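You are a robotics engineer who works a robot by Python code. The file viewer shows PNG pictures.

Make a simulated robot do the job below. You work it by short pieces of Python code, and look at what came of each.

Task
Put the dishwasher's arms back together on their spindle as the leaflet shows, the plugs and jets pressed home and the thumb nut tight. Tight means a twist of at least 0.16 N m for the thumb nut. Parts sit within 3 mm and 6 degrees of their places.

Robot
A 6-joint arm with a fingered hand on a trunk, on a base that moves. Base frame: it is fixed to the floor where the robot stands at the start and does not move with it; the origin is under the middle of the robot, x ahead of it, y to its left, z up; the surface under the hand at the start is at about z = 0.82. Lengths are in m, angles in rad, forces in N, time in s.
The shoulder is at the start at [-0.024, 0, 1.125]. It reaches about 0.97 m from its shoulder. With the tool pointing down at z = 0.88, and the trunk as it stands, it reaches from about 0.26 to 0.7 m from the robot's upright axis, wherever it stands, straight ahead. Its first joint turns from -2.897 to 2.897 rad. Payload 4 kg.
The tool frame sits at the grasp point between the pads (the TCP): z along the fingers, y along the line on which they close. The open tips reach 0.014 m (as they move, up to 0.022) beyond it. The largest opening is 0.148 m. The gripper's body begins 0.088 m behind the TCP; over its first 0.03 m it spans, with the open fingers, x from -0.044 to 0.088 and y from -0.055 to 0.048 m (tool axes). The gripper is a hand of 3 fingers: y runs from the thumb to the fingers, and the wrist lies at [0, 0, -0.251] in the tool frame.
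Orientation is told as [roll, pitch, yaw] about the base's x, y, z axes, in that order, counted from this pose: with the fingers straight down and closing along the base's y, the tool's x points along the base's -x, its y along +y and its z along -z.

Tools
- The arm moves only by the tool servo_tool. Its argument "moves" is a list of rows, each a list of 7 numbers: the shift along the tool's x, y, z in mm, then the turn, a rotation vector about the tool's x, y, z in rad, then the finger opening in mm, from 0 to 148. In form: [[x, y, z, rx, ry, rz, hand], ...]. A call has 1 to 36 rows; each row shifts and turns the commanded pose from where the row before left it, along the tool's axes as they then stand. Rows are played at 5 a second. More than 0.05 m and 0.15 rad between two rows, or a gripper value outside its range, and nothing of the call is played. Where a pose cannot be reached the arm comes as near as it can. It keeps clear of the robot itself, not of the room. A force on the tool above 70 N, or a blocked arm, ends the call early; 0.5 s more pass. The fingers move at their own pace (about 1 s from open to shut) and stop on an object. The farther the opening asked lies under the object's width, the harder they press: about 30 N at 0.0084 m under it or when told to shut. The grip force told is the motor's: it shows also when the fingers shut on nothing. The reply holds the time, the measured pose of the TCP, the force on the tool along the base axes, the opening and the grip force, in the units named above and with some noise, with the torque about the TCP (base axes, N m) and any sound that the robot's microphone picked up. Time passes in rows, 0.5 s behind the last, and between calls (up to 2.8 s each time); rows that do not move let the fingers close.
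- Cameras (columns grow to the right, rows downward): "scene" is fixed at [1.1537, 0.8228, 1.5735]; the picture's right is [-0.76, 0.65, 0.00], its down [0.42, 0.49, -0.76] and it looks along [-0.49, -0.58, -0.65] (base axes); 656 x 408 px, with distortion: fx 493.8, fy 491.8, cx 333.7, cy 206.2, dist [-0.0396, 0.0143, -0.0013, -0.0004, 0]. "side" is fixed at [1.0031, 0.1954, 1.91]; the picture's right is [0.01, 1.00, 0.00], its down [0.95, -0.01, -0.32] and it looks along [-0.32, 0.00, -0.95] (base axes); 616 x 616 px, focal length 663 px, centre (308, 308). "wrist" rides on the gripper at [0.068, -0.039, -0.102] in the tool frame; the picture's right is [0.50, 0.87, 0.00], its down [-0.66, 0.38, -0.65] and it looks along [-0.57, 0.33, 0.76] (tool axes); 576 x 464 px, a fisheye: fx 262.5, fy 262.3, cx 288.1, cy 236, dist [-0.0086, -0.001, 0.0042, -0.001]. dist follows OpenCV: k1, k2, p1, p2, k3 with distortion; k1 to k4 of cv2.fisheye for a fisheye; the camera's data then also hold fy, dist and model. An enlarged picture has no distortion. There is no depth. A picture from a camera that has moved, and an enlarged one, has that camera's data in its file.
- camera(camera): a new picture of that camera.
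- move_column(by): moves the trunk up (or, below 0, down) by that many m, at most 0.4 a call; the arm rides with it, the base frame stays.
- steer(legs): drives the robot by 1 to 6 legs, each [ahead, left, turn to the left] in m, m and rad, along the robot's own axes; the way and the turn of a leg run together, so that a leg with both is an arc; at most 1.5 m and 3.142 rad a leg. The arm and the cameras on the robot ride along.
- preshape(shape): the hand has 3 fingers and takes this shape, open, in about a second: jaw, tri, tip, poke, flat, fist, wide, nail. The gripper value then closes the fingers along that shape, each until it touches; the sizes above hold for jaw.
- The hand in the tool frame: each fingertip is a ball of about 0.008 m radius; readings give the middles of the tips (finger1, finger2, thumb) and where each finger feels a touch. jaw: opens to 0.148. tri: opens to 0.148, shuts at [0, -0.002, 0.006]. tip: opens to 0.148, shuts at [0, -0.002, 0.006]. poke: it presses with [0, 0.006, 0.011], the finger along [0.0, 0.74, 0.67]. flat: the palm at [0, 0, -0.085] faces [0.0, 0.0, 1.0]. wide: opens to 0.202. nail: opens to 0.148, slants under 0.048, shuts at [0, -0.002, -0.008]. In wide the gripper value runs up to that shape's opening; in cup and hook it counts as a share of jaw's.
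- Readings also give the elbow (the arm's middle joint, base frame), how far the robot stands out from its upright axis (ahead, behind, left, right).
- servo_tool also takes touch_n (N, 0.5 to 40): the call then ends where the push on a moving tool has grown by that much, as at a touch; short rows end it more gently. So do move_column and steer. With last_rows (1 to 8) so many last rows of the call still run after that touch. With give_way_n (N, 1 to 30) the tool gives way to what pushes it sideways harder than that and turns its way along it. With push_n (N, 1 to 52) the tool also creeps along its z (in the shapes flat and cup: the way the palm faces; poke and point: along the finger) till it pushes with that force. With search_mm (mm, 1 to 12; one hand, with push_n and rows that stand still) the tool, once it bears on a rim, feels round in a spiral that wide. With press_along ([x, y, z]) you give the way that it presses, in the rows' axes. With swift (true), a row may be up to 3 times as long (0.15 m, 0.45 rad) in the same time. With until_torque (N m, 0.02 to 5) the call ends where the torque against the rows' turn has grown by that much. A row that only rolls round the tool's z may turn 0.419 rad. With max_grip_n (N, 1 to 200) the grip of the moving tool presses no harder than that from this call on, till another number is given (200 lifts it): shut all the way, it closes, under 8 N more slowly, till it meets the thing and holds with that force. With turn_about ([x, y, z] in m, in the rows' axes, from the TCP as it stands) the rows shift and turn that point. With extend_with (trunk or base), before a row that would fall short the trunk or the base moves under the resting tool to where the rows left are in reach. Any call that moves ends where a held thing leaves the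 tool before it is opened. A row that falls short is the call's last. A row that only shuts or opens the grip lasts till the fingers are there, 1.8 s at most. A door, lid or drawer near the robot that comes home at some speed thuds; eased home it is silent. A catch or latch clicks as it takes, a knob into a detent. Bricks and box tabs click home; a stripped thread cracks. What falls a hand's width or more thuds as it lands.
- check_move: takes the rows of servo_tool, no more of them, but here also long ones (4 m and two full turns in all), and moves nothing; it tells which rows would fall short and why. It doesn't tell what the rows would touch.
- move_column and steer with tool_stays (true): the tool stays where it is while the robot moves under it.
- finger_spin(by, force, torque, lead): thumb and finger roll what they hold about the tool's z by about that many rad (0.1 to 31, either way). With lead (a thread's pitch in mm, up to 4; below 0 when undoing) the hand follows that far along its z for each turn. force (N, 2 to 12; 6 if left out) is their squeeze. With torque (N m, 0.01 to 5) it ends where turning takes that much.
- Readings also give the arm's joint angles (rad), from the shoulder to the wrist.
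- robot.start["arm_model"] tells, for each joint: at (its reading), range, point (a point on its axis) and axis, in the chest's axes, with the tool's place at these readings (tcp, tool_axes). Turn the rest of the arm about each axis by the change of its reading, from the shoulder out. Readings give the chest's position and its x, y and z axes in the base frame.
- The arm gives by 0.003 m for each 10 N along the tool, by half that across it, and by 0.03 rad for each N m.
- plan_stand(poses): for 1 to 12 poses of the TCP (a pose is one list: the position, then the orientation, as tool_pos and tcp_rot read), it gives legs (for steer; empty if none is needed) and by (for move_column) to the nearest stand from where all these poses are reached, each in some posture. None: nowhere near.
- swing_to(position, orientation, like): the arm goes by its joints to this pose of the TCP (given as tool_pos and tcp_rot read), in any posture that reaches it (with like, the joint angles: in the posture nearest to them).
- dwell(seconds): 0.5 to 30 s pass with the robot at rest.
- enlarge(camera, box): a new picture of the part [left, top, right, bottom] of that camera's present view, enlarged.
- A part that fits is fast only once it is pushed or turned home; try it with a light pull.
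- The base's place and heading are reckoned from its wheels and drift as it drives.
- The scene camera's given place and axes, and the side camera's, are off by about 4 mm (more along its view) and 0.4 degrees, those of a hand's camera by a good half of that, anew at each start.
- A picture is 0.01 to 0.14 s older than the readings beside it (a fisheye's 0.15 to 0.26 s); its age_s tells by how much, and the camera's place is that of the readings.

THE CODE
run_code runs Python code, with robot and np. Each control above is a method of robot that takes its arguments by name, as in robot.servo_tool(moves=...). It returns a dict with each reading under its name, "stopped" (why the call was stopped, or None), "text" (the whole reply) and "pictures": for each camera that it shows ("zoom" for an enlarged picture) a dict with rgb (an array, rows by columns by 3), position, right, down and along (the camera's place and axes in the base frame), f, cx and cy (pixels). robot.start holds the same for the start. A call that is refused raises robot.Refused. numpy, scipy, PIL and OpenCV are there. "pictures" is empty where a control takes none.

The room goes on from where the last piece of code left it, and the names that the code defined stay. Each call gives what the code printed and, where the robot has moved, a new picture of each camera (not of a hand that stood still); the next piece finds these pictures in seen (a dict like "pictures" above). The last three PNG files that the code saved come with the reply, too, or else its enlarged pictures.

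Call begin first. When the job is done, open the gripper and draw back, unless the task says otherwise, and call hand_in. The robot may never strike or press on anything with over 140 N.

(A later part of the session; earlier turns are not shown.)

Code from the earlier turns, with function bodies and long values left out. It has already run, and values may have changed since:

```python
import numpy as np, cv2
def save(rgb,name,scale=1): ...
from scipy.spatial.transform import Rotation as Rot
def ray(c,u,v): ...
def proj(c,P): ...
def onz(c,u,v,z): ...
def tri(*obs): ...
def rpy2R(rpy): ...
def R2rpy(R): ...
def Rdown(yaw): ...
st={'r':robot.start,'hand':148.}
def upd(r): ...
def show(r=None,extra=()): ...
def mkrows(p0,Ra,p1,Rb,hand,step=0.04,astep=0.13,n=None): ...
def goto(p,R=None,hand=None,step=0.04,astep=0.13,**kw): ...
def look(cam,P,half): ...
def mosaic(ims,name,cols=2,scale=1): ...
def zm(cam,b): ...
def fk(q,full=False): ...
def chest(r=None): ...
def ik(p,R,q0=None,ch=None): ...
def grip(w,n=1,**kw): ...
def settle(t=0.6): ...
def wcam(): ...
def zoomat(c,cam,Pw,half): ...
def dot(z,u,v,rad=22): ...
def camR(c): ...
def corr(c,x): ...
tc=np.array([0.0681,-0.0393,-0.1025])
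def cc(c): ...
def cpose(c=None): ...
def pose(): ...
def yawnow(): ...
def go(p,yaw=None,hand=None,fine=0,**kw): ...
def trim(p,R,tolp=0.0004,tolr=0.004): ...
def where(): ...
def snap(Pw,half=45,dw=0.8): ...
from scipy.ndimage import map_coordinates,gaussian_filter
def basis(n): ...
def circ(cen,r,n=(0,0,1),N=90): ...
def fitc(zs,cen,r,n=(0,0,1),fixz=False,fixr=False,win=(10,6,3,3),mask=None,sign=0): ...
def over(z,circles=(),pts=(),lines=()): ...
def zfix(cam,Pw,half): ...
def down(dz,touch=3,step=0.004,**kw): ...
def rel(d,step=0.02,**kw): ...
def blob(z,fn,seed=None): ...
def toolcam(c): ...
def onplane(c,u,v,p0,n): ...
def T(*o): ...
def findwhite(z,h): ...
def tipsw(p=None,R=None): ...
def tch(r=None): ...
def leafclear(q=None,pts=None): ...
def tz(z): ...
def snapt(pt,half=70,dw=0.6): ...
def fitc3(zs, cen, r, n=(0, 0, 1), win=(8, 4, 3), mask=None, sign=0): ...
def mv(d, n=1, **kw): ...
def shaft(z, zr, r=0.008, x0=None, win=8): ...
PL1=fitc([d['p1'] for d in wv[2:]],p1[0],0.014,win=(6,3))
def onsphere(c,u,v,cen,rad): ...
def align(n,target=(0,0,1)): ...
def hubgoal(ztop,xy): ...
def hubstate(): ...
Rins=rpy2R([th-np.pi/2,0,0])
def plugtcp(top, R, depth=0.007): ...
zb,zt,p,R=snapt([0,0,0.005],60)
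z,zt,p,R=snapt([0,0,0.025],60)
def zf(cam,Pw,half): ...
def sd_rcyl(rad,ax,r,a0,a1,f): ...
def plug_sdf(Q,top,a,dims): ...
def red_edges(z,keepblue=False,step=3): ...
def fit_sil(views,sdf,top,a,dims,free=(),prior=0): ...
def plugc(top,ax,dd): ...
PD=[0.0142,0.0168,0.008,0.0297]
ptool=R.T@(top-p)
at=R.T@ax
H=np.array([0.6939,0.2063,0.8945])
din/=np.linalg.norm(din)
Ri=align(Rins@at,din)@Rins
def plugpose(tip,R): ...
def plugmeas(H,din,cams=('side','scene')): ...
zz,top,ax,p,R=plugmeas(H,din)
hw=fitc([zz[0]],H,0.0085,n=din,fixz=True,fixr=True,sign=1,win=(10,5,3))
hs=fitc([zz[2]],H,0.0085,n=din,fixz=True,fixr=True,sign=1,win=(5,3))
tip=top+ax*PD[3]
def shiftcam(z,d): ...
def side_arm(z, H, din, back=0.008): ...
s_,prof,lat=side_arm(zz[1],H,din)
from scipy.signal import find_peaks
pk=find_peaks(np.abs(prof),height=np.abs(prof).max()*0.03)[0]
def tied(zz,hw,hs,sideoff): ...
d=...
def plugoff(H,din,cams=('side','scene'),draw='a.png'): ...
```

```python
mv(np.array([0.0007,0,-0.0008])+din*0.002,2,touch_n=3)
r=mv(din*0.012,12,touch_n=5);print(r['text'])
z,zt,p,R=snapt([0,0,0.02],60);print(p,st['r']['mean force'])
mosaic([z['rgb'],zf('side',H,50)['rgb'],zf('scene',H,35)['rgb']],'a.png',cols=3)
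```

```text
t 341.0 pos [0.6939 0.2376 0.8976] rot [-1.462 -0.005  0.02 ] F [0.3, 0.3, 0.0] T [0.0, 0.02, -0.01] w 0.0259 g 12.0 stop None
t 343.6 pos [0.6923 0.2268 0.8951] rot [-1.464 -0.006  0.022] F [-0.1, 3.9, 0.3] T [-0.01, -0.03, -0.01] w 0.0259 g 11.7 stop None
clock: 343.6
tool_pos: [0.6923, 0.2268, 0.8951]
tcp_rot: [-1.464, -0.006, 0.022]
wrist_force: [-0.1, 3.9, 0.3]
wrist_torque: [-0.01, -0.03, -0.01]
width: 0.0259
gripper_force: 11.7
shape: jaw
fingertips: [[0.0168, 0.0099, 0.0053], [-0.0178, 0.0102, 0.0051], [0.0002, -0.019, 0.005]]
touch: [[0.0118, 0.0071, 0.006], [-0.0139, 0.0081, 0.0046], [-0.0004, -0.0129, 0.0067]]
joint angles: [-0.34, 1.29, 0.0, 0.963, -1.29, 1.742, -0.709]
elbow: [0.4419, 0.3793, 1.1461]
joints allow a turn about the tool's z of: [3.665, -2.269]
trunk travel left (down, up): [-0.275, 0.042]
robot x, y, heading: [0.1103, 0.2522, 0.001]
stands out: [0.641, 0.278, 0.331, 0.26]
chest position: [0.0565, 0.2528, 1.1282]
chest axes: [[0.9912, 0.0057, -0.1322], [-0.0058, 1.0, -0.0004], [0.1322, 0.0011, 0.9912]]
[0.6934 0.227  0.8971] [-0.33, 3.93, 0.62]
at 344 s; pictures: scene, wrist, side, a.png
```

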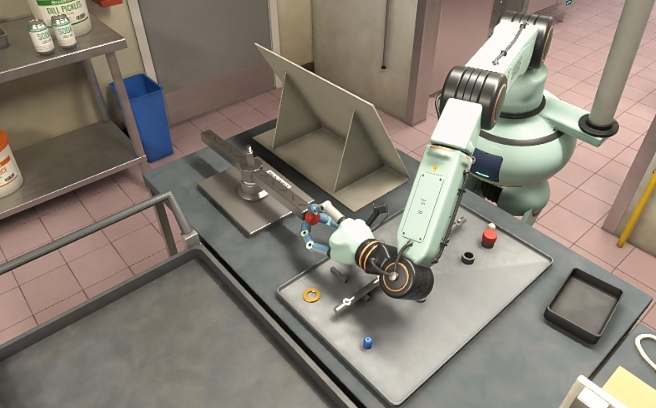

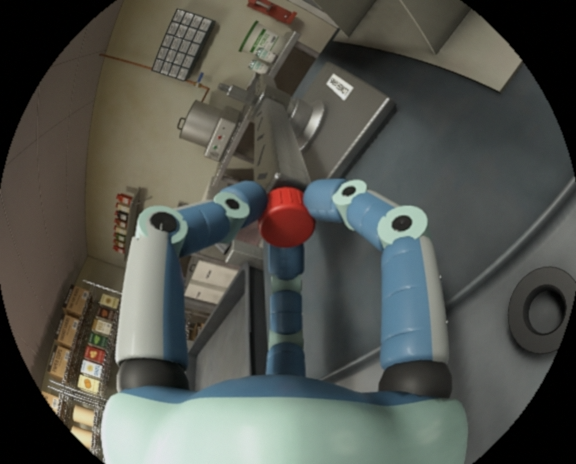

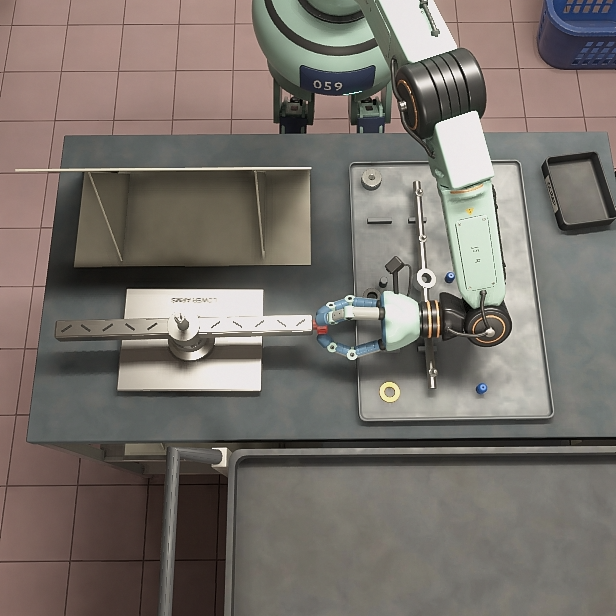

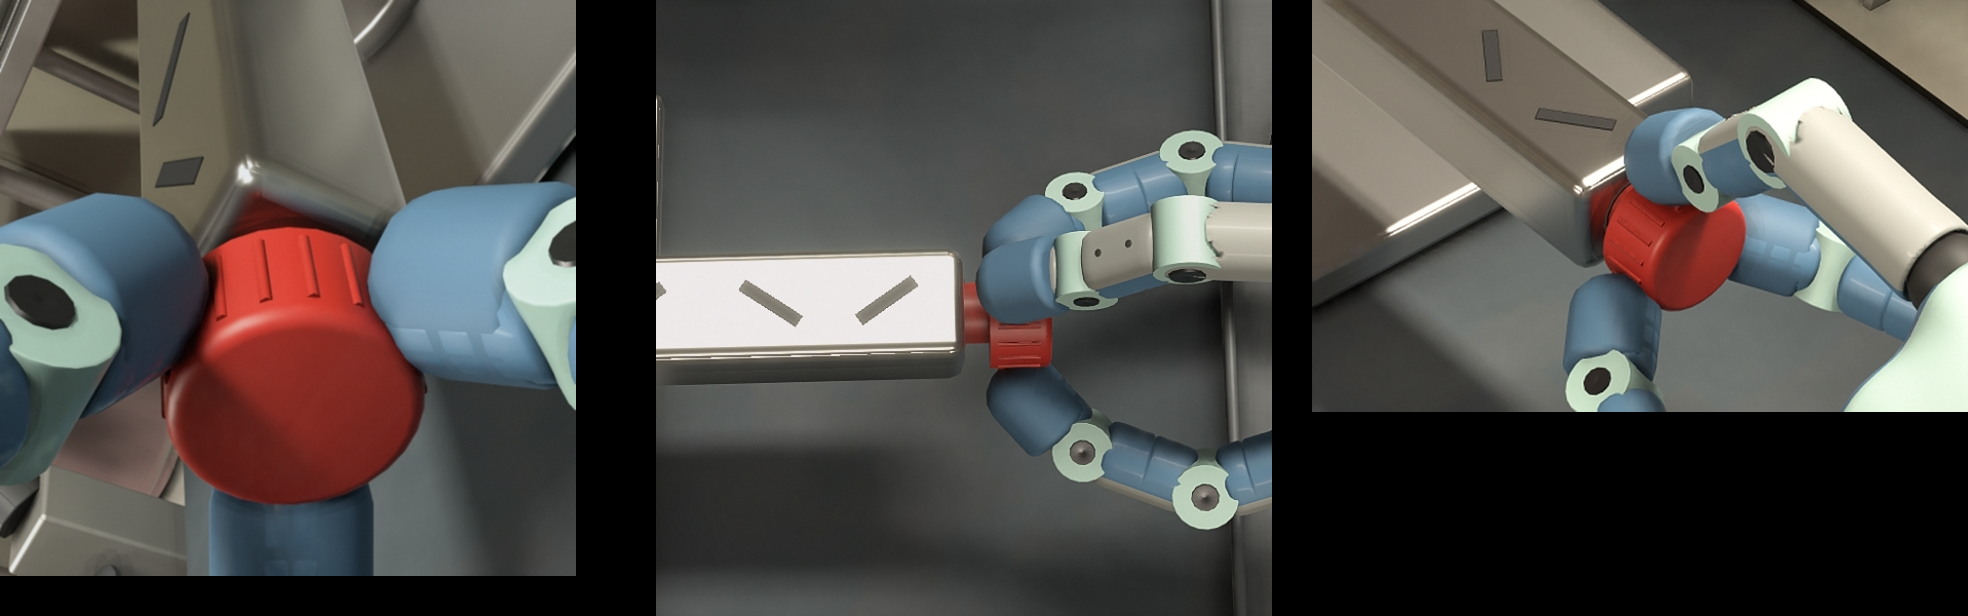

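```python
def sounds(r):
    s=[l for l in r['text'].split('\n') if any(k in l.lower() for k in ('sound','click','thud','crack','heard','snap'))]
    if s: print('   SOUND',s)
r=grip(0,2,max_grip_n=25);show()
for i in range(5):
    r=mv(din*0.002,2,touch_n=10);sounds(r);r=settle(0.5);sounds(r);print('   mean',r['mean force'],pose()[0])
    if r['mean force'][1]>16: break
z,zt,p,R=snapt([0,0,0.02],60)
mosaic([z['rgb'],zf('side',H,50)['rgb'],zf('scene',H,35)['rgb']],'a.png',cols=3)
```

```text
t 344.7 pos [0.6924 0.228  0.8944] rot [-1.464 -0.004  0.022] F [-0.3, 3.1, 1.5] T [-0.01, 0.03, 0.0] w 0.0265 g 25.1 stop None
t 345.3 pos [0.6923 0.2275 0.8947] rot [-1.464 -0.006  0.022] F [0.0, 5.4, 1.1] T [-0.02, 0.02, 0.02] w 0.0265 g 25.6 stop None
   mean [-0.12, 5.65, 0.39] [0.6938 0.2248 0.8959]
t 346.4 pos [0.6937 0.2258 0.8957] rot [-1.461 -0.004  0.021] F [-0.5, 7.0, 2.1] T [-0.01, 0.02, -0.01] w 0.0266 g 25.2 stop None
   mean [0.0, 6.89, 0.65] [0.6944 0.2249 0.8969]
t 347.7 pos [0.6926 0.2245 0.8955] rot [-1.463 -0.005  0.023] F [-0.1, 9.5, 1.4] T [0.02, 0.0, 0.03] w 0.027 g 25.2 stop None
   mean [-0.21, 9.67, 0.98] [0.6934 0.2239 0.8956]
t 349.0 pos [0.6935 0.2243 0.8959] rot [-1.463 -0.005  0.025] F [0.1, 12.2, 0.9] T [-0.03, -0.04, 0.04] w 0.027 g 24.6 stop None
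   mean [-0.3, 11.86, 1.49] [0.6929 0.2218 0.8966]
t 350.3 pos [0.6937 0.2207 0.896 ] rot [-1.463 -0.005  0.023] F [-0.5, 8.4, 1.2] T [0.02, 0.01, 0.02] w 0.027 g 25.1 stop None
   SOUND ['heard: snap']
   mean [-0.23, 9.18, 1.34] [0.6952 0.2203 0.8949]
at 351 s; pictures: scene, wrist, side, a.png
```

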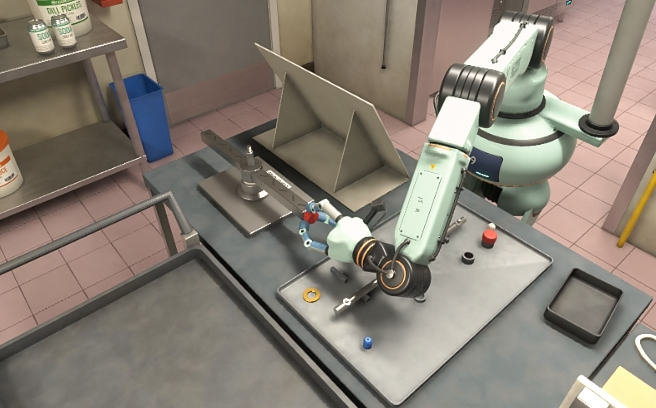

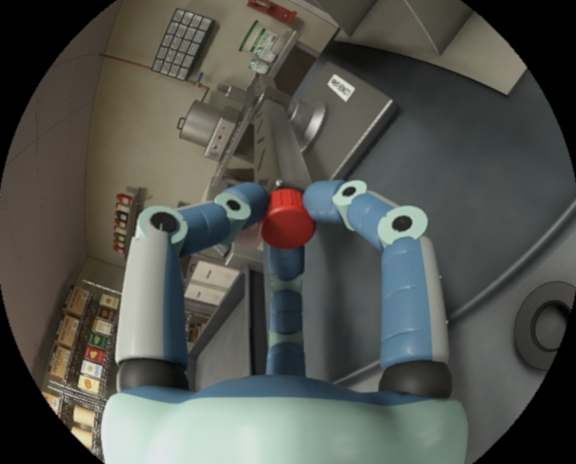

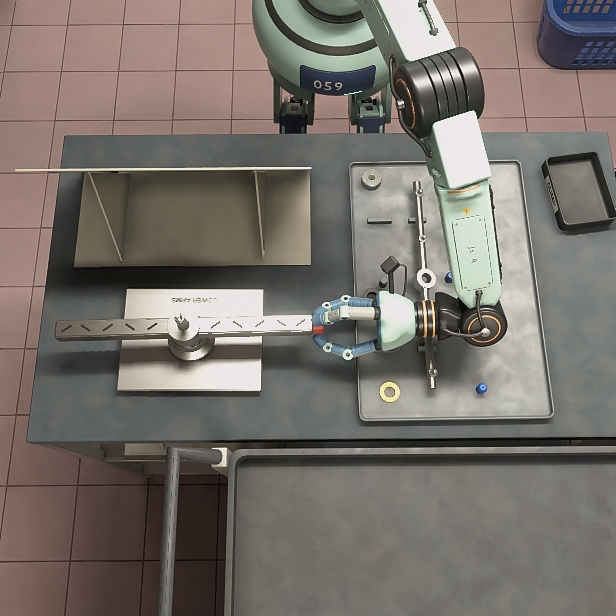

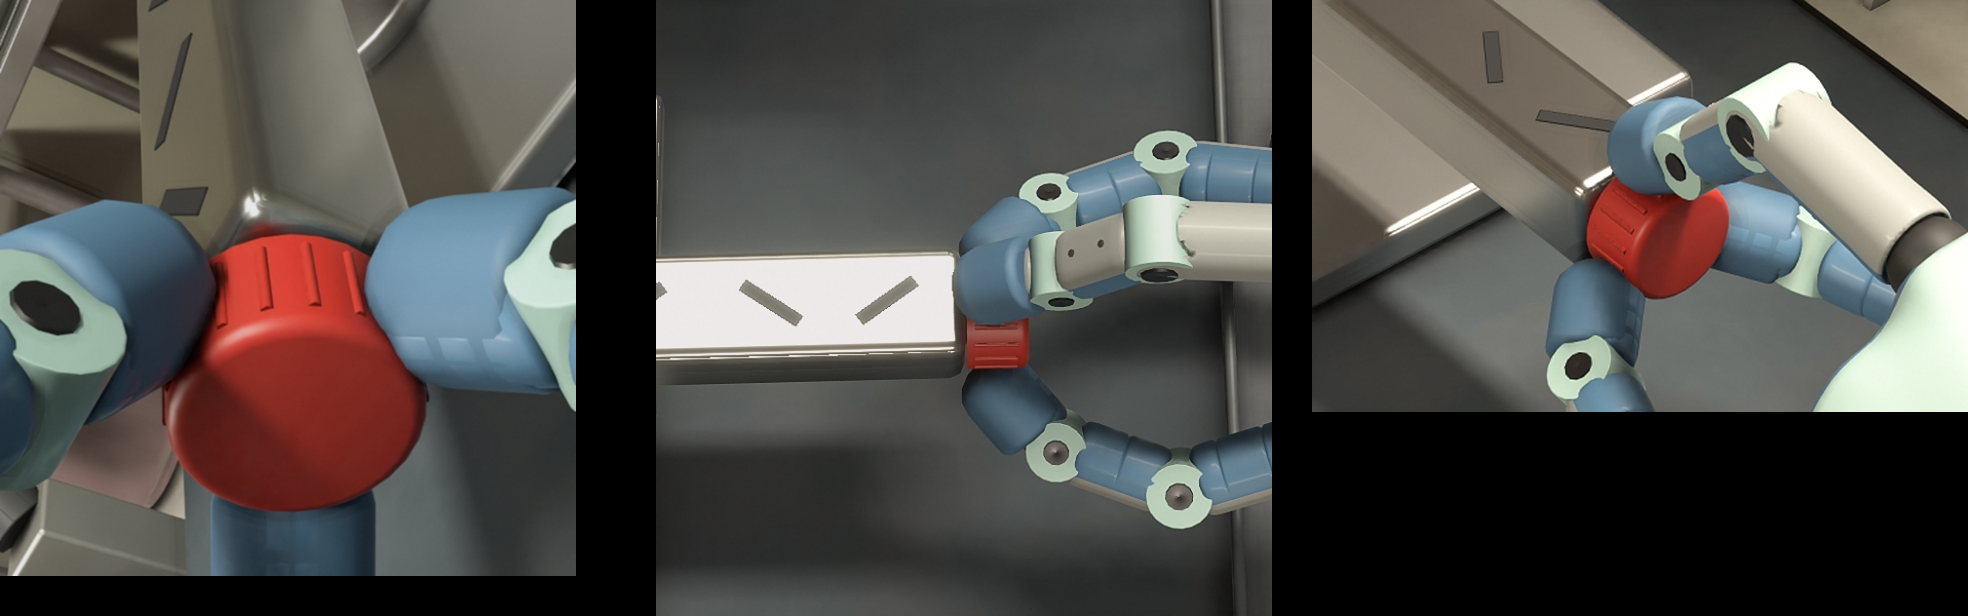

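```python
r=mv(din*0.003,3,touch_n=6);sounds(r);r=settle(0.5);print('   mean',r['mean force'],pose()[0])
a=zf('side',H,50)['rgb']
for i in range(8):
    r=mv(-din*0.002,2);sounds(r);r=settle(0.5);print('   mean',r['mean force'],pose()[0])
    if r['mean force'][1]<-1.5: break
b=zf('side',H,50)['rgb']
mv(din*0.001,1)
r=grip(44,3);r=mv(-din*0.035+[0,0,0.004],7)
c=zf('side',H,50)['rgb']
mosaic([i[200:420,150:460] for i in (a,b,c)],'a.png',cols=3,scale=2)
save(zf('scene',H,25)['rgb'],'b.png')
```

```text
t 352.4 pos [0.6932 0.2186 0.897 ] rot [-1.463 -0.005  0.025] F [-0.9, 12.6, 1.5] T [-0.02, -0.03, 0.0] w 0.0271 g 24.5 stop None
   mean [-0.74, 12.25, 1.15] [0.6925 0.2177 0.8975]
t 353.6 pos [0.6931 0.2186 0.8973] rot [-1.463 -0.005  0.025] F [-0.3, 10.4, 1.5] T [-0.01, -0.01, 0.03] w 0.0269 g 25.2 stop None
   mean [-0.28, 9.77, 1.24] [0.6924 0.2177 0.8976]
t 354.8 pos [0.6935 0.219  0.8969] rot [-1.465 -0.004  0.02 ] F [0.0, 6.6, 1.4] T [-0.01, -0.02, 0.05] w 0.0269 g 25.2 stop None
   mean [-0.19, 5.91, 1.1] [0.6928 0.218  0.8974]
t 356.2 pos [0.6939 0.2202 0.8956] rot [-1.463 -0.005  0.022] F [0.4, 3.9, 1.0] T [-0.04, 0.01, 0.02] w 0.0268 g 24.5 stop None
   mean [0.25, 2.97, 0.71] [0.6941 0.2197 0.896 ]
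t 357.6 pos [0.6935 0.2222 0.8965] rot [-1.462 -0.005  0.022] F [0.7, -1.6, 0.8] T [-0.07, 0.01, 0.01] w 0.0267 g 24.4 stop None
   mean [-0.04, -1.04, 0.23] [0.6956 0.2202 0.8958]
t 359.0 pos [0.6924 0.2217 0.8967] rot [-1.462 -0.005  0.022] F [-0.4, -2.4, -0.5] T [-0.05, 0.01, 0.0] w 0.0267 g 25.2 stop None
   mean [0.25, -2.95, 0.94] [0.6954 0.2203 0.8959]
t 360.2 pos [0.6941 0.2212 0.895 ] rot [-1.462 -0.005  0.022] F [-1.1, -2.1, 0.8] T [-0.08, 0.0, 0.0] w 0.0268 g 24.9 stop None
t 363.3 pos [0.6919 0.2566 0.8995] rot [-1.462 -0.005  0.022] F [-0.1, -0.1, -0.8] T [0.01, -0.05, -0.02] w 0.0437 g 0.0 stop None
at 363 s; pictures: scene, wrist, side, a.png, b.png
```

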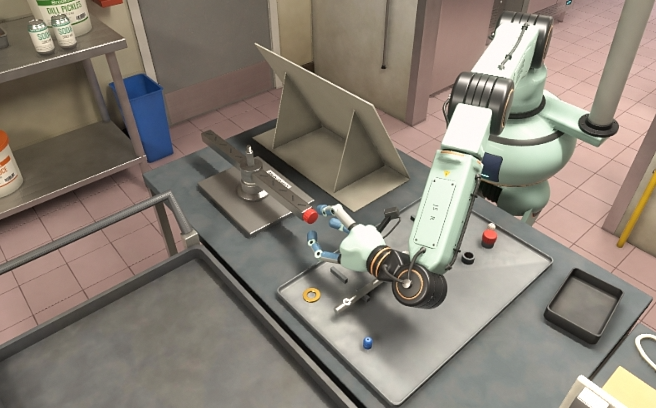

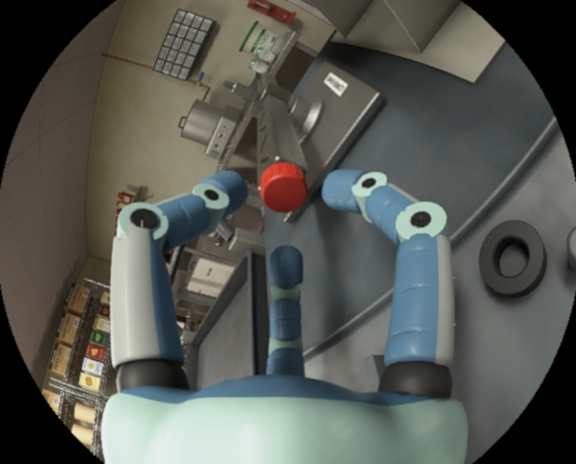

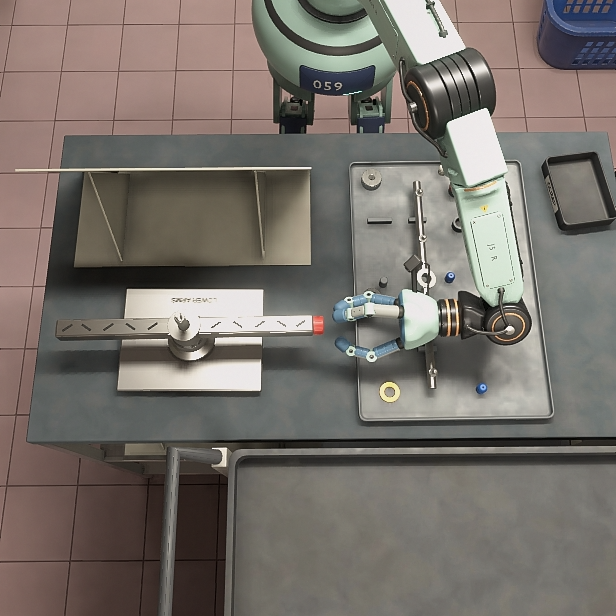

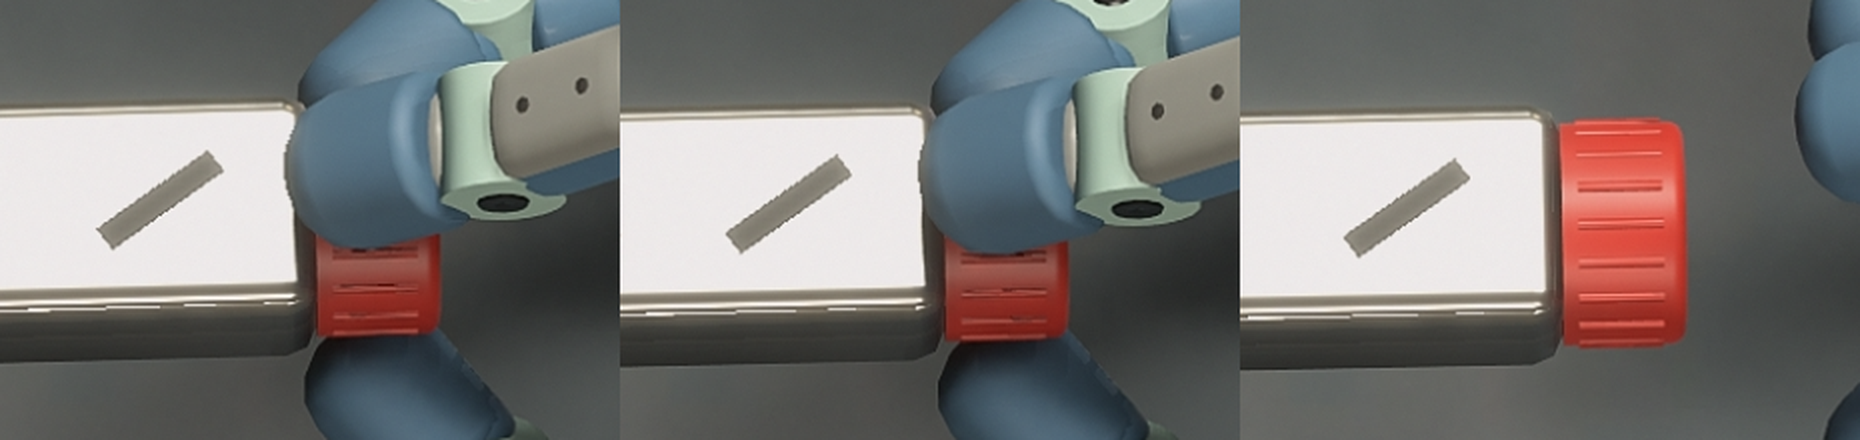

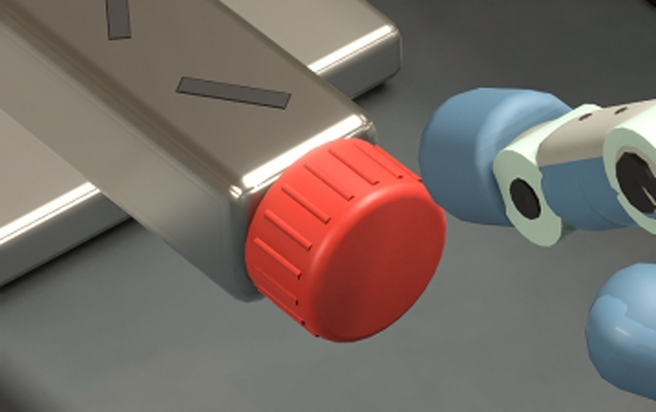

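```python
p,R=pose()
goto([0.68,0.30,1.0],R,step=0.015)
goto([0.64,0.34,1.0],Rdown(0),astep=0.1);st['yaw']=0
c,C=chest();ch2=(c+[0,-0.5,0],C)
th2=np.radians(6)
for name,roll in (('thumb up',0),('f1 up',2*np.pi/3),('f2 up',-2*np.pi/3)):
    Rf=rpy2R([th2-np.pi/2,0,np.pi])@Rot.from_rotvec([0,0,roll]).as_matrix()
    best=[]
    for q6 in (-2,0,2):
        q,e,pts=ik([0.708,-0.22,0.895],Rf,[0.33,1.27,0,0.95,1.25,1.7,q6],ch2)
        if e<1e-4: print(name,q,round(e,4),pts[3],pts[5],leafclear(pts=pts),'cam',Rf@tc);break
q=np.array([0.1,0.5,0,1.5,0,1.0,1.4])
for k in np.linspace(0,1,6):
    q,e,pts=ik([0.66,-0.33,1.03],rpy2R([th2-k*np.pi/2,0,np.pi]),q,ch2);print(round(k,1),q,round(e,4),pts[3],pts[5],leafclear(pts=pts))
```

```text
t 365.4 pos [0.6791 0.3015 0.9988] rot [-1.46  -0.005  0.022] F [-0.6, -0.1, -0.1] T [0.0, -0.01, -0.02] w 0.0437 g 0.0 stop None
t 368.8 pos [0.6401 0.339  1.0005] rot [-0.002 -0.001 -0.001] F [0.6, 0.5, 1.3] T [0.01, 0.05, 0.0] w 0.0433 g 0.0 stop None
thumb up [0.3361 1.3535 0.     0.8199 1.3021 1.7687 0.7916] 0.0 [ 0.4425 -0.3699  1.1226] [ 0.708  -0.4693  0.9213] [0.182 0.198] cam [ 0.0681 -0.0978  0.0498]
f1 up [0.3361 1.3537 0.     0.8196 1.3022 1.7688 2.8862] 0.0 [ 0.4425 -0.3699  1.1225] [ 0.708  -0.4693  0.9212] [0.182 0.198] cam [-0.     -0.1102 -0.0675]
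f2 up [ 0.3361  1.3536  0.      0.8199  1.3021  1.7687 -1.3028] 0.0 [ 0.4425 -0.3699  1.1226] [ 0.7079 -0.4693  0.9212] [0.182 0.198] cam [-0.0681 -0.0978  0.0498]
0.0 [ 0.1063  0.5017  0.      1.4175 -0.1023  1.0824  1.5191] 0.0 [ 0.3376 -0.2698  1.4053] [ 0.6599 -0.3037  1.2793] [0.353 0.249]
0.2 [0.2445 0.543  0.     1.3616 0.256  1.1706 1.2258] 0.0 [ 0.3437 -0.3019  1.3953] [ 0.6599 -0.3821  1.2752] [0.349 0.279]
0.4 [0.3639 0.6344 0.     1.2879 0.5505 1.3373 1.0144] 0.0 [ 0.3575 -0.337   1.3714] [ 0.6599 -0.4553  1.2471] [0.337 0.299]
0.6 [0.4523 0.7631 0.     1.2016 0.7884 1.5393 0.8871] 0.0 [ 0.3744 -0.3721  1.3342] [ 0.66   -0.5163  1.1978] [0.32  0.306]
0.8 [0.506  0.9141 0.     1.1093 0.9986 1.7474 0.827 ] 0.0 [ 0.3906 -0.4019  1.2858] [ 0.66  -0.559  1.132] [0.3   0.302]
1.0 [0.5255 1.073  0.     1.0187 1.2092 1.9464 0.8206] 0.0 [ 0.4041 -0.421   1.2305] [ 0.66   -0.5793  1.0562] [0.278 0.289]
at 369 s; pictures: scene, wrist, side
```

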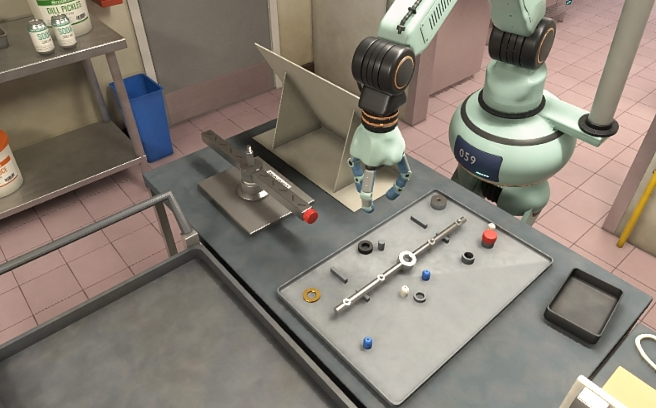

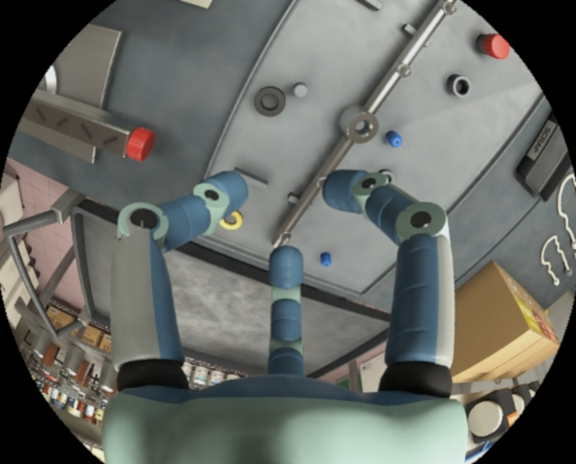

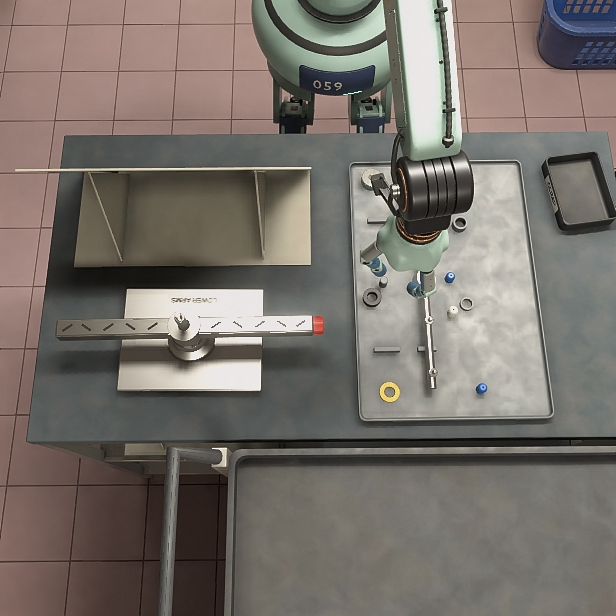

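```python
ptop=PL1[0][:3].copy()
go([0.45,0.46,0.95],0.0,hand=44,step=0.03)
go([ptop[0],ptop[1],0.89],0.0,step=0.015,fine=1)
z,zt,p,R=snapt([0,0,0.035],70)
f=fitc([z],ptop,0.0143,fixz=True,win=(14,6,3));print(f,p)
a=over(z,[f[0]])
if np.linalg.norm(f[0][:2]-ptop[:2])<0.003 and f[1]<0.8:
    ptop=f[0][:3].copy()
    r=goto([ptop[0],ptop[1],0.8535],Rdown(0),step=0.005,touch_n=4)
    z,zt,p,R=snapt([0,0,0.005],70);f=fitc([z],ptop,0.0143,fixz=True,win=(14,6,3));print(f,p)
    d=np.r_[f[0][:2]-p[:2],0.8535-p[2]];print(d)
    if np.linalg.norm(d)>0.0007: mv(d,2)
    z,zt,p,R=snapt([0,0,0.005],70);f=fitc([z],ptop,0.0143,fixz=True,win=(14,6,3));print(f,p)
    mosaic([a,over(z,[f[0]])],'a.png')
else: save(a,'a.png')
```

```text
t 370.9 pos [0.4493 0.4614 0.9524] rot [ 0.003  0.004 -0.003] F [-0.6, -0.3, 0.7] T [0.02, 0.02, -0.01] w 0.0433 g 0.0 stop None
t 372.3 pos [0.415  0.4682 0.8877] rot [0.    0.006 0.005] F [-0.3, 0.7, -0.7] T [0.0, -0.02, 0.0] w 0.0433 g 0.1 stop None
(array([0.4149, 0.469 , 0.8546, 0.0143]), 0.27) [0.4146 0.4693 0.889 ]
t 376.0 pos [0.4131 0.4699 0.8553] rot [ 0.    -0.001 -0.002] F [0.3, -0.3, -0.4] T [0.0, 0.01, 0.03] w 0.0433 g 0.1 stop None
(array([0.4144, 0.4671, 0.8546, 0.0142]), 0.48) [0.4139 0.4689 0.8545]
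[ 0.0005 -0.0018 -0.001 ]
t 377.2 pos [0.4146 0.4691 0.8544] rot [ 0.001 -0.002 -0.002] F [-0.5, -0.5, -0.5] T [-0.05, -0.02, 0.0] w 0.0433 g 0.1 stop None
(array([0.4148, 0.4681, 0.8546, 0.0144]), 0.44) [0.4143 0.4687 0.8548]
at 378 s; pictures: scene, wrist, side, a.png
```

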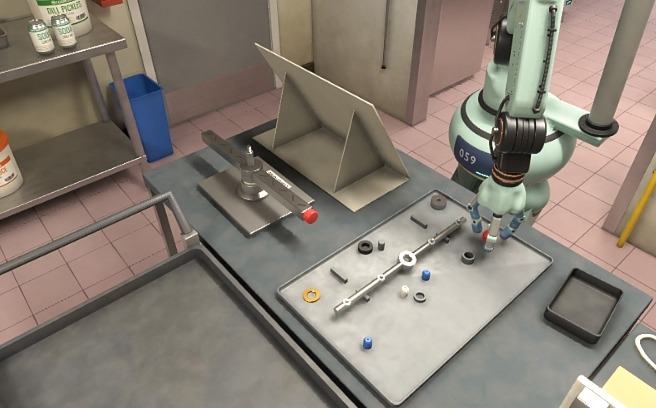

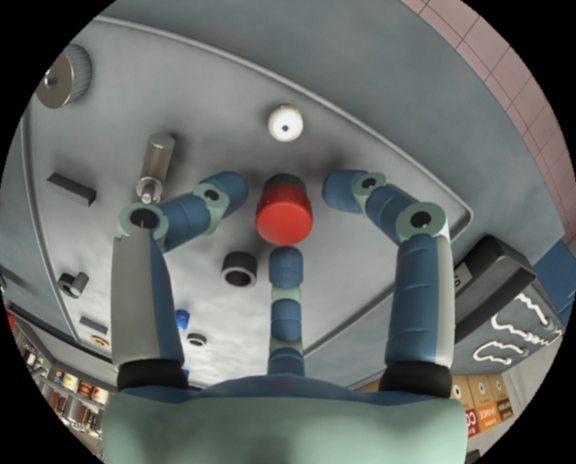

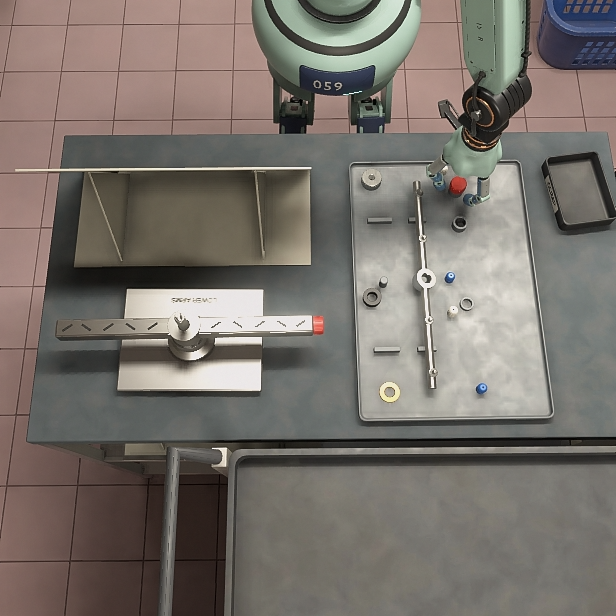

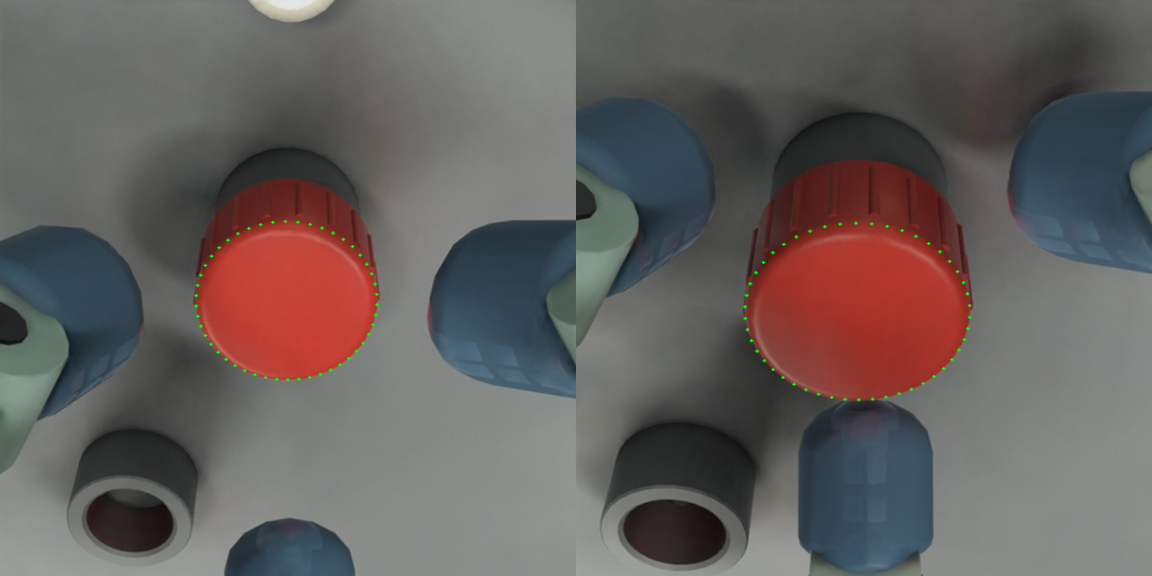

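```python
r=grip(36,2);r=grip(0,4,max_grip_n=7);r=grip(0,3,max_grip_n=15);show();print(tch(),r['fingertips'])
r=mv([0,0,0.03],10);print(tch())
z,zt,p,R=snapt([0,0,0.005],60);t_,a_,dd,e=fit_sil([(zt,red_edges(zt),1)],plug_sdf,np.array([0,0,-0.001]),np.array([0,0,1.]),PD);print(t_,a_,e)
a=over(zt,plugc(t_,a_,PD))
go([0.45,0.45,1.0],0.0,step=0.02)
go([0.66,0.34,1.08],-1.5,step=0.025)
go([0.66,0.25,1.08],-np.pi,step=0.025)
z,zt,p,R=snapt([0,0,0.005],60);t_,a_,dd,e=fit_sil([(zt,red_edges(zt),1)],plug_sdf,t_,a_,PD);print(t_,a_,e);ptool,at=t_,a_
mosaic([a,over(zt,plugc(t_,a_,PD))],'a.png');show(extra=['joint angles','stands out']);print(leafclear())
```

```text
t 381.6 pos [0.4145 0.469  0.8544] rot [ 0.001 -0.002 -0.002] F [-1.0, -0.3, 0.0] T [-0.02, 0.01, -0.03] w 0.0237 g 14.7 stop None
[[0.0129, 0.0069, 0.0055], [-0.0127, 0.0076, 0.0064], [-0.0016, -0.0143, 0.0059]] [[0.0166, 0.0098, 0.0047], [-0.0173, 0.0109, 0.0062], [0.0003, -0.0187, 0.0063]]
t 383.9 pos [0.416  0.4671 0.8856] rot [ 0.001 -0.002 -0.002] F [-0.5, -0.1, -0.3] T [0.0, 0.01, 0.02] w 0.0239 g 15.1 stop None
[[0.0127, 0.0071, 0.0065], [-0.0125, 0.0078, 0.0063], [-0.0017, -0.0141, 0.0055]]
[-0.0008  0.0007 -0.0024] [-0.0023  0.0087  1.    ] 0.063
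t 386.3 pos [0.4502 0.451  0.9994] rot [ 0.001 -0.002 -0.002] F [0.8, 0.0, 0.3] T [0.01, -0.01, 0.01] w 0.0239 g 15.3 stop None
t 389.2 pos [0.6592 0.3404 1.0789] rot [-0.007 -0.003 -1.501] F [0.1, -0.7, -0.6] T [0.01, 0.0, -0.03] w 0.0239 g 15.0 stop None
t 392.3 pos [0.6601 0.2506 1.0834] rot [ 0.002  0.004 -3.139] F [-0.2, -0.2, -0.2] T [0.0, 0.0, 0.02] w 0.0239 g 15.0 stop None
[-0.0005  0.0006 -0.0027] [0.0007 0.0176 0.9998] 0.055
t 392.9 pos [0.6601 0.251  1.0834] rot [ 0.002  0.001 -3.138] F [-0.1, -0.1, 0.7] T [0.0, -0.01, 0.03] w 0.0239 g 14.9 stop None
   joint angles [0.007, 0.442, 0.0, 1.356, 0.0, 1.21, 1.566]
   stands out [0.643, 0.278, 0.33, 0.26]
[0.366 0.281]
at 393 s; pictures: scene, wrist, side, a.png
```

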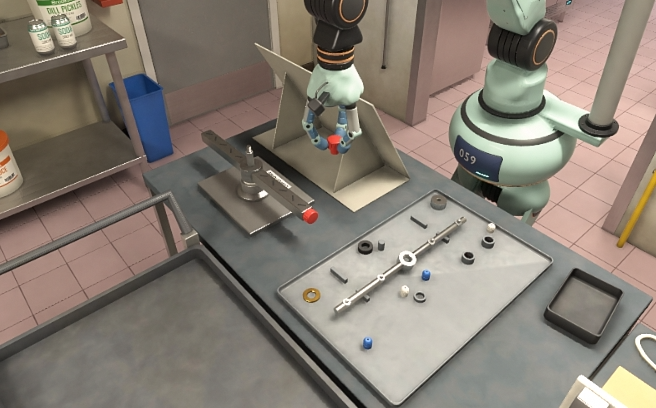

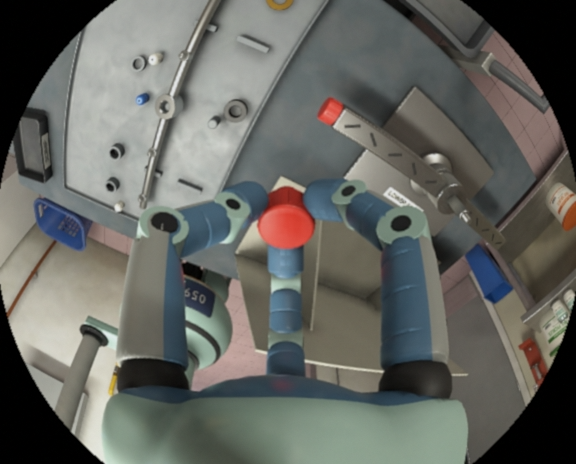

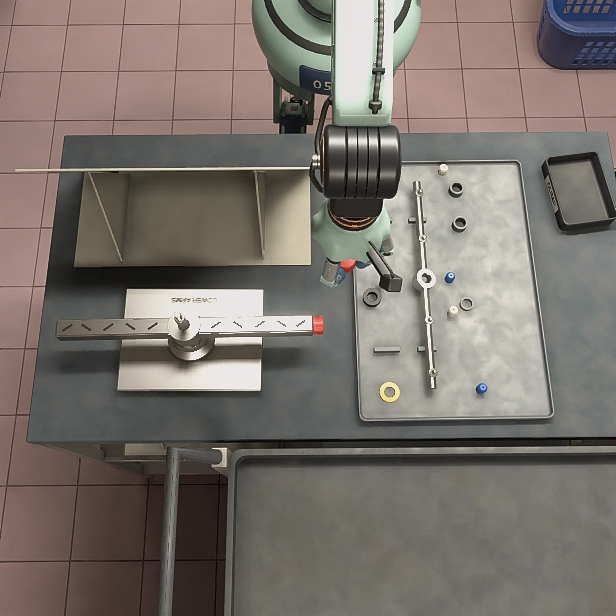

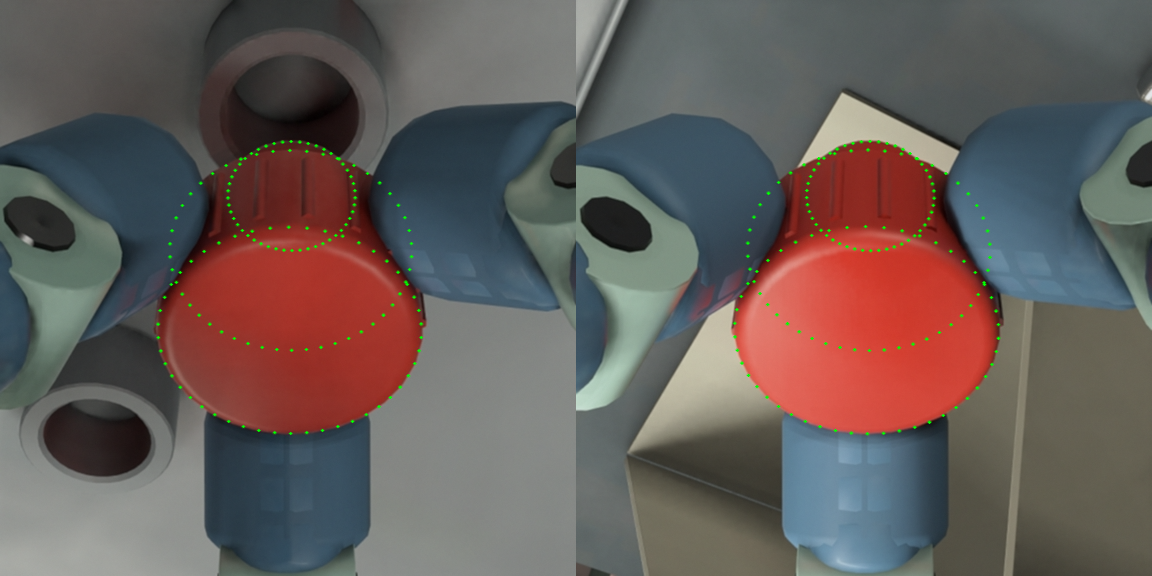

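```python
r=upd(robot.steer(legs=[[0.0,-0.25,0.0]]));show(r,['robot x, y, heading']);sounds(r)
r=upd(robot.steer(legs=[[0.0,-0.25,0.0]]));show(r,['robot x, y, heading','chest position','chest axes']);sounds(r);print(tch())
```

```text
t 395.8 pos [0.6593 0.0034 1.0828] rot [ 0.002  0.003 -3.13 ] F [-0.8, 0.2, 0.3] T [-0.03, 0.02, 0.02] w 0.024 g 15.3 stop None
   robot x, y, heading [0.1092, -0.0009, 0.004]
t 399.5 pos [ 0.6608 -0.0516  1.083 ] rot [ 0.002  0.003 -3.129] F [-0.6, -0.8, 0.1] T [0.03, -0.01, 0.0] w 0.0234 g 15.1 stop stopped in leg 1: the robot was blocked (the scanner: something stands in the base's way); the commanded pose is now the measured one
   robot x, y, heading [0.1153, -0.0529, 0.013]
   chest position [0.0565, -0.0544, 1.1294]
   chest axes [[0.9911, 0.0123, -0.1322], [-0.0125, 0.9999, 0.0], [0.1322, 0.0017, 0.9912]]
[[0.0125, 0.0076, 0.0049], [-0.013, 0.0069, 0.0058], [-0.0012, -0.0139, 0.0064]]
at 399 s; pictures: scene, wrist, side
```

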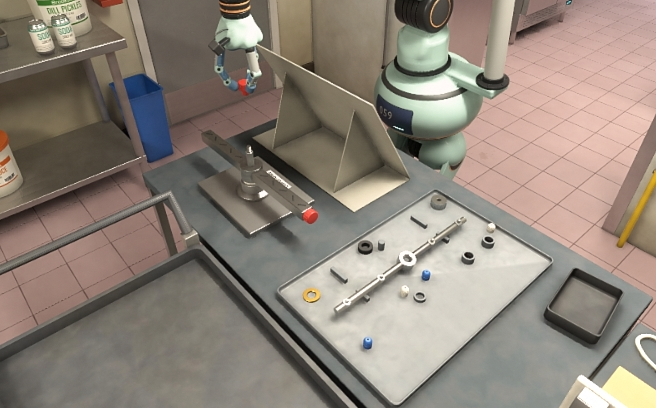

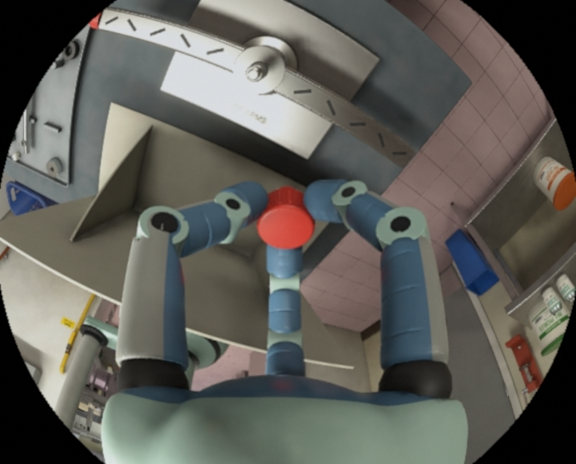

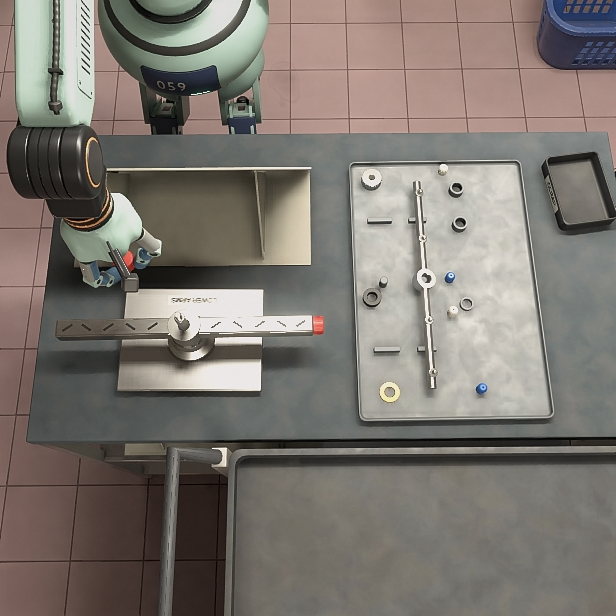

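```python
go([0.64,-0.05,1.19],-np.pi,step=0.02)
r=upd(robot.steer(legs=[[-0.11,0.0,0.0]]));show(r,['robot x, y, heading']);sounds(r)
go([0.30,-0.25,1.19],-np.pi,step=0.03)
go([0.24,-0.36,1.12],-np.pi*1.3,step=0.03)
settle(0.6)
```

```text
t 401.2 pos [ 0.6399 -0.0486  1.1912] rot [-0.004 -0.002 -3.142] F [0.7, 0.7, 0.7] T [-0.01, 0.02, -0.01] w 0.0234 g 15.4 stop None
t 403.0 pos [ 0.5316 -0.0521  1.1908] rot [-0.004 -0.003 -3.142] F [-0.3, -0.7, 0.4] T [-0.01, 0.0, 0.01] w 0.0241 g 14.8 stop None
   robot x, y, heading [0.0007, -0.0554, 0.01]
t 405.7 pos [ 0.2995 -0.2493  1.1885] rot [-0.007 -0.002 -3.139] F [-0.1, 1.1, 0.1] T [-0.04, 0.0, -0.03] w 0.0242 g 15.1 stop None
t 407.8 pos [ 0.2407 -0.3597  1.1222] rot [-0.001  0.004  2.198] F [-0.4, 0.0, -0.3] T [-0.01, 0.0, 0.01] w 0.0242 g 14.8 stop None
at 408 s; pictures: scene, wrist, side
```

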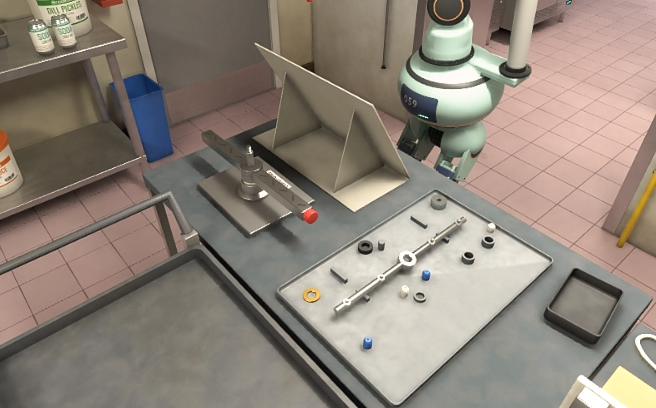

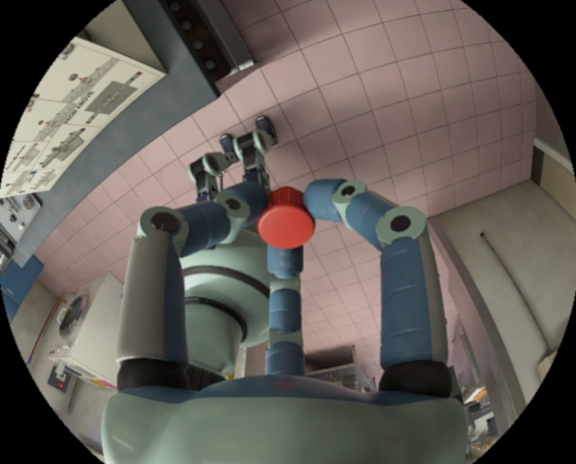

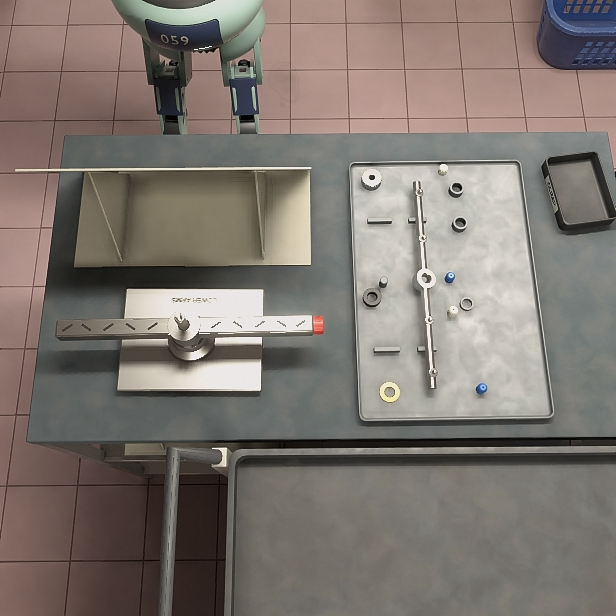

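```python
z=cc(zm('wrist',[170,0,330,130]));save(z['rgb'],'a.png',1.4)
c=cc(seen['wrist'])
print('corner top',onz(c,222,95,0.82),'leg foot',onz(c,258,64,0.0),onz(c,250,64,0.0),'wall',onz(c,430,217,0),onz(c,532,180,0))
```

```text
corner top [ 0.2976 -0.2794  0.82  ] leg foot [ 0.3145 -0.2595  0.    ] [ 0.3308 -0.2282  0.    ] wall [-0.8754 -0.8725  0.    ] [-0.8908 -1.8133  0.    ]
at 408 s; pictures: a.png
```

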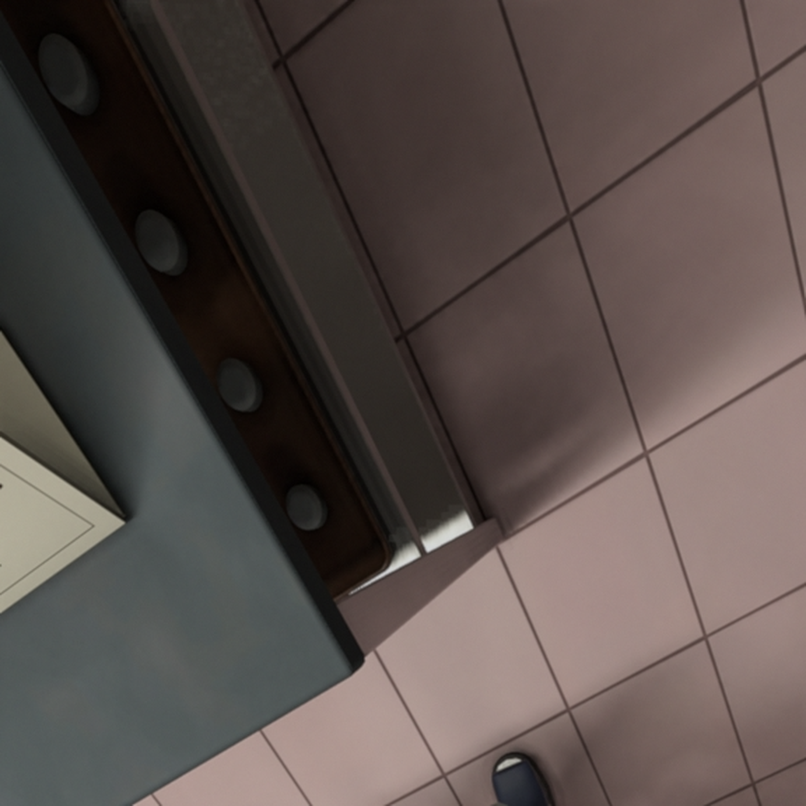

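```python
go([0.38,-0.12,1.19],-np.pi,step=0.03)
r=upd(robot.steer(legs=[[0.0,-0.51,0.0]]));show(r,['robot x, y, heading']);sounds(r)
if not r['stopped']:
    r=upd(robot.steer(legs=[[0.13,0.0,0.0]]));show(r,['robot x, y, heading','chest position','chest axes']);sounds(r);print(tch())
```

```text
t 410.9 pos [ 0.3764 -0.1187  1.1896] rot [ 0.002 -0.007  3.14 ] F [-0.4, 0.0, -0.1] T [0.01, 0.02, -0.02] w 0.0225 g 14.7 stop None
t 416.5 pos [ 0.3852 -0.6306  1.1889] rot [-0.001 -0.006 -3.136] F [0.7, -0.1, 0.0] T [0.01, -0.04, 0.01] w 0.0229 g 15.1 stop None
   robot x, y, heading [0.0127, -0.5662, 0.019]
t 418.4 pos [ 0.5171 -0.6291  1.1899] rot [-0.003 -0.005 -3.138] F [0.9, 0.7, 0.7] T [0.03, 0.04, 0.0] w 0.0229 g 14.9 stop None
   robot x, y, heading [0.143, -0.571, 0.019]
   chest position [0.088, -0.5686, 1.1294]
   chest axes [[0.9911, 0.0175, -0.132], [-0.0177, 0.9998, 0.0], [0.132, 0.0023, 0.9912]]
[[0.0118, 0.0079, 0.0058], [-0.0129, 0.0081, 0.0061], [-0.0012, -0.0135, 0.0061]]
at 418 s; pictures: scene, wrist, side
```

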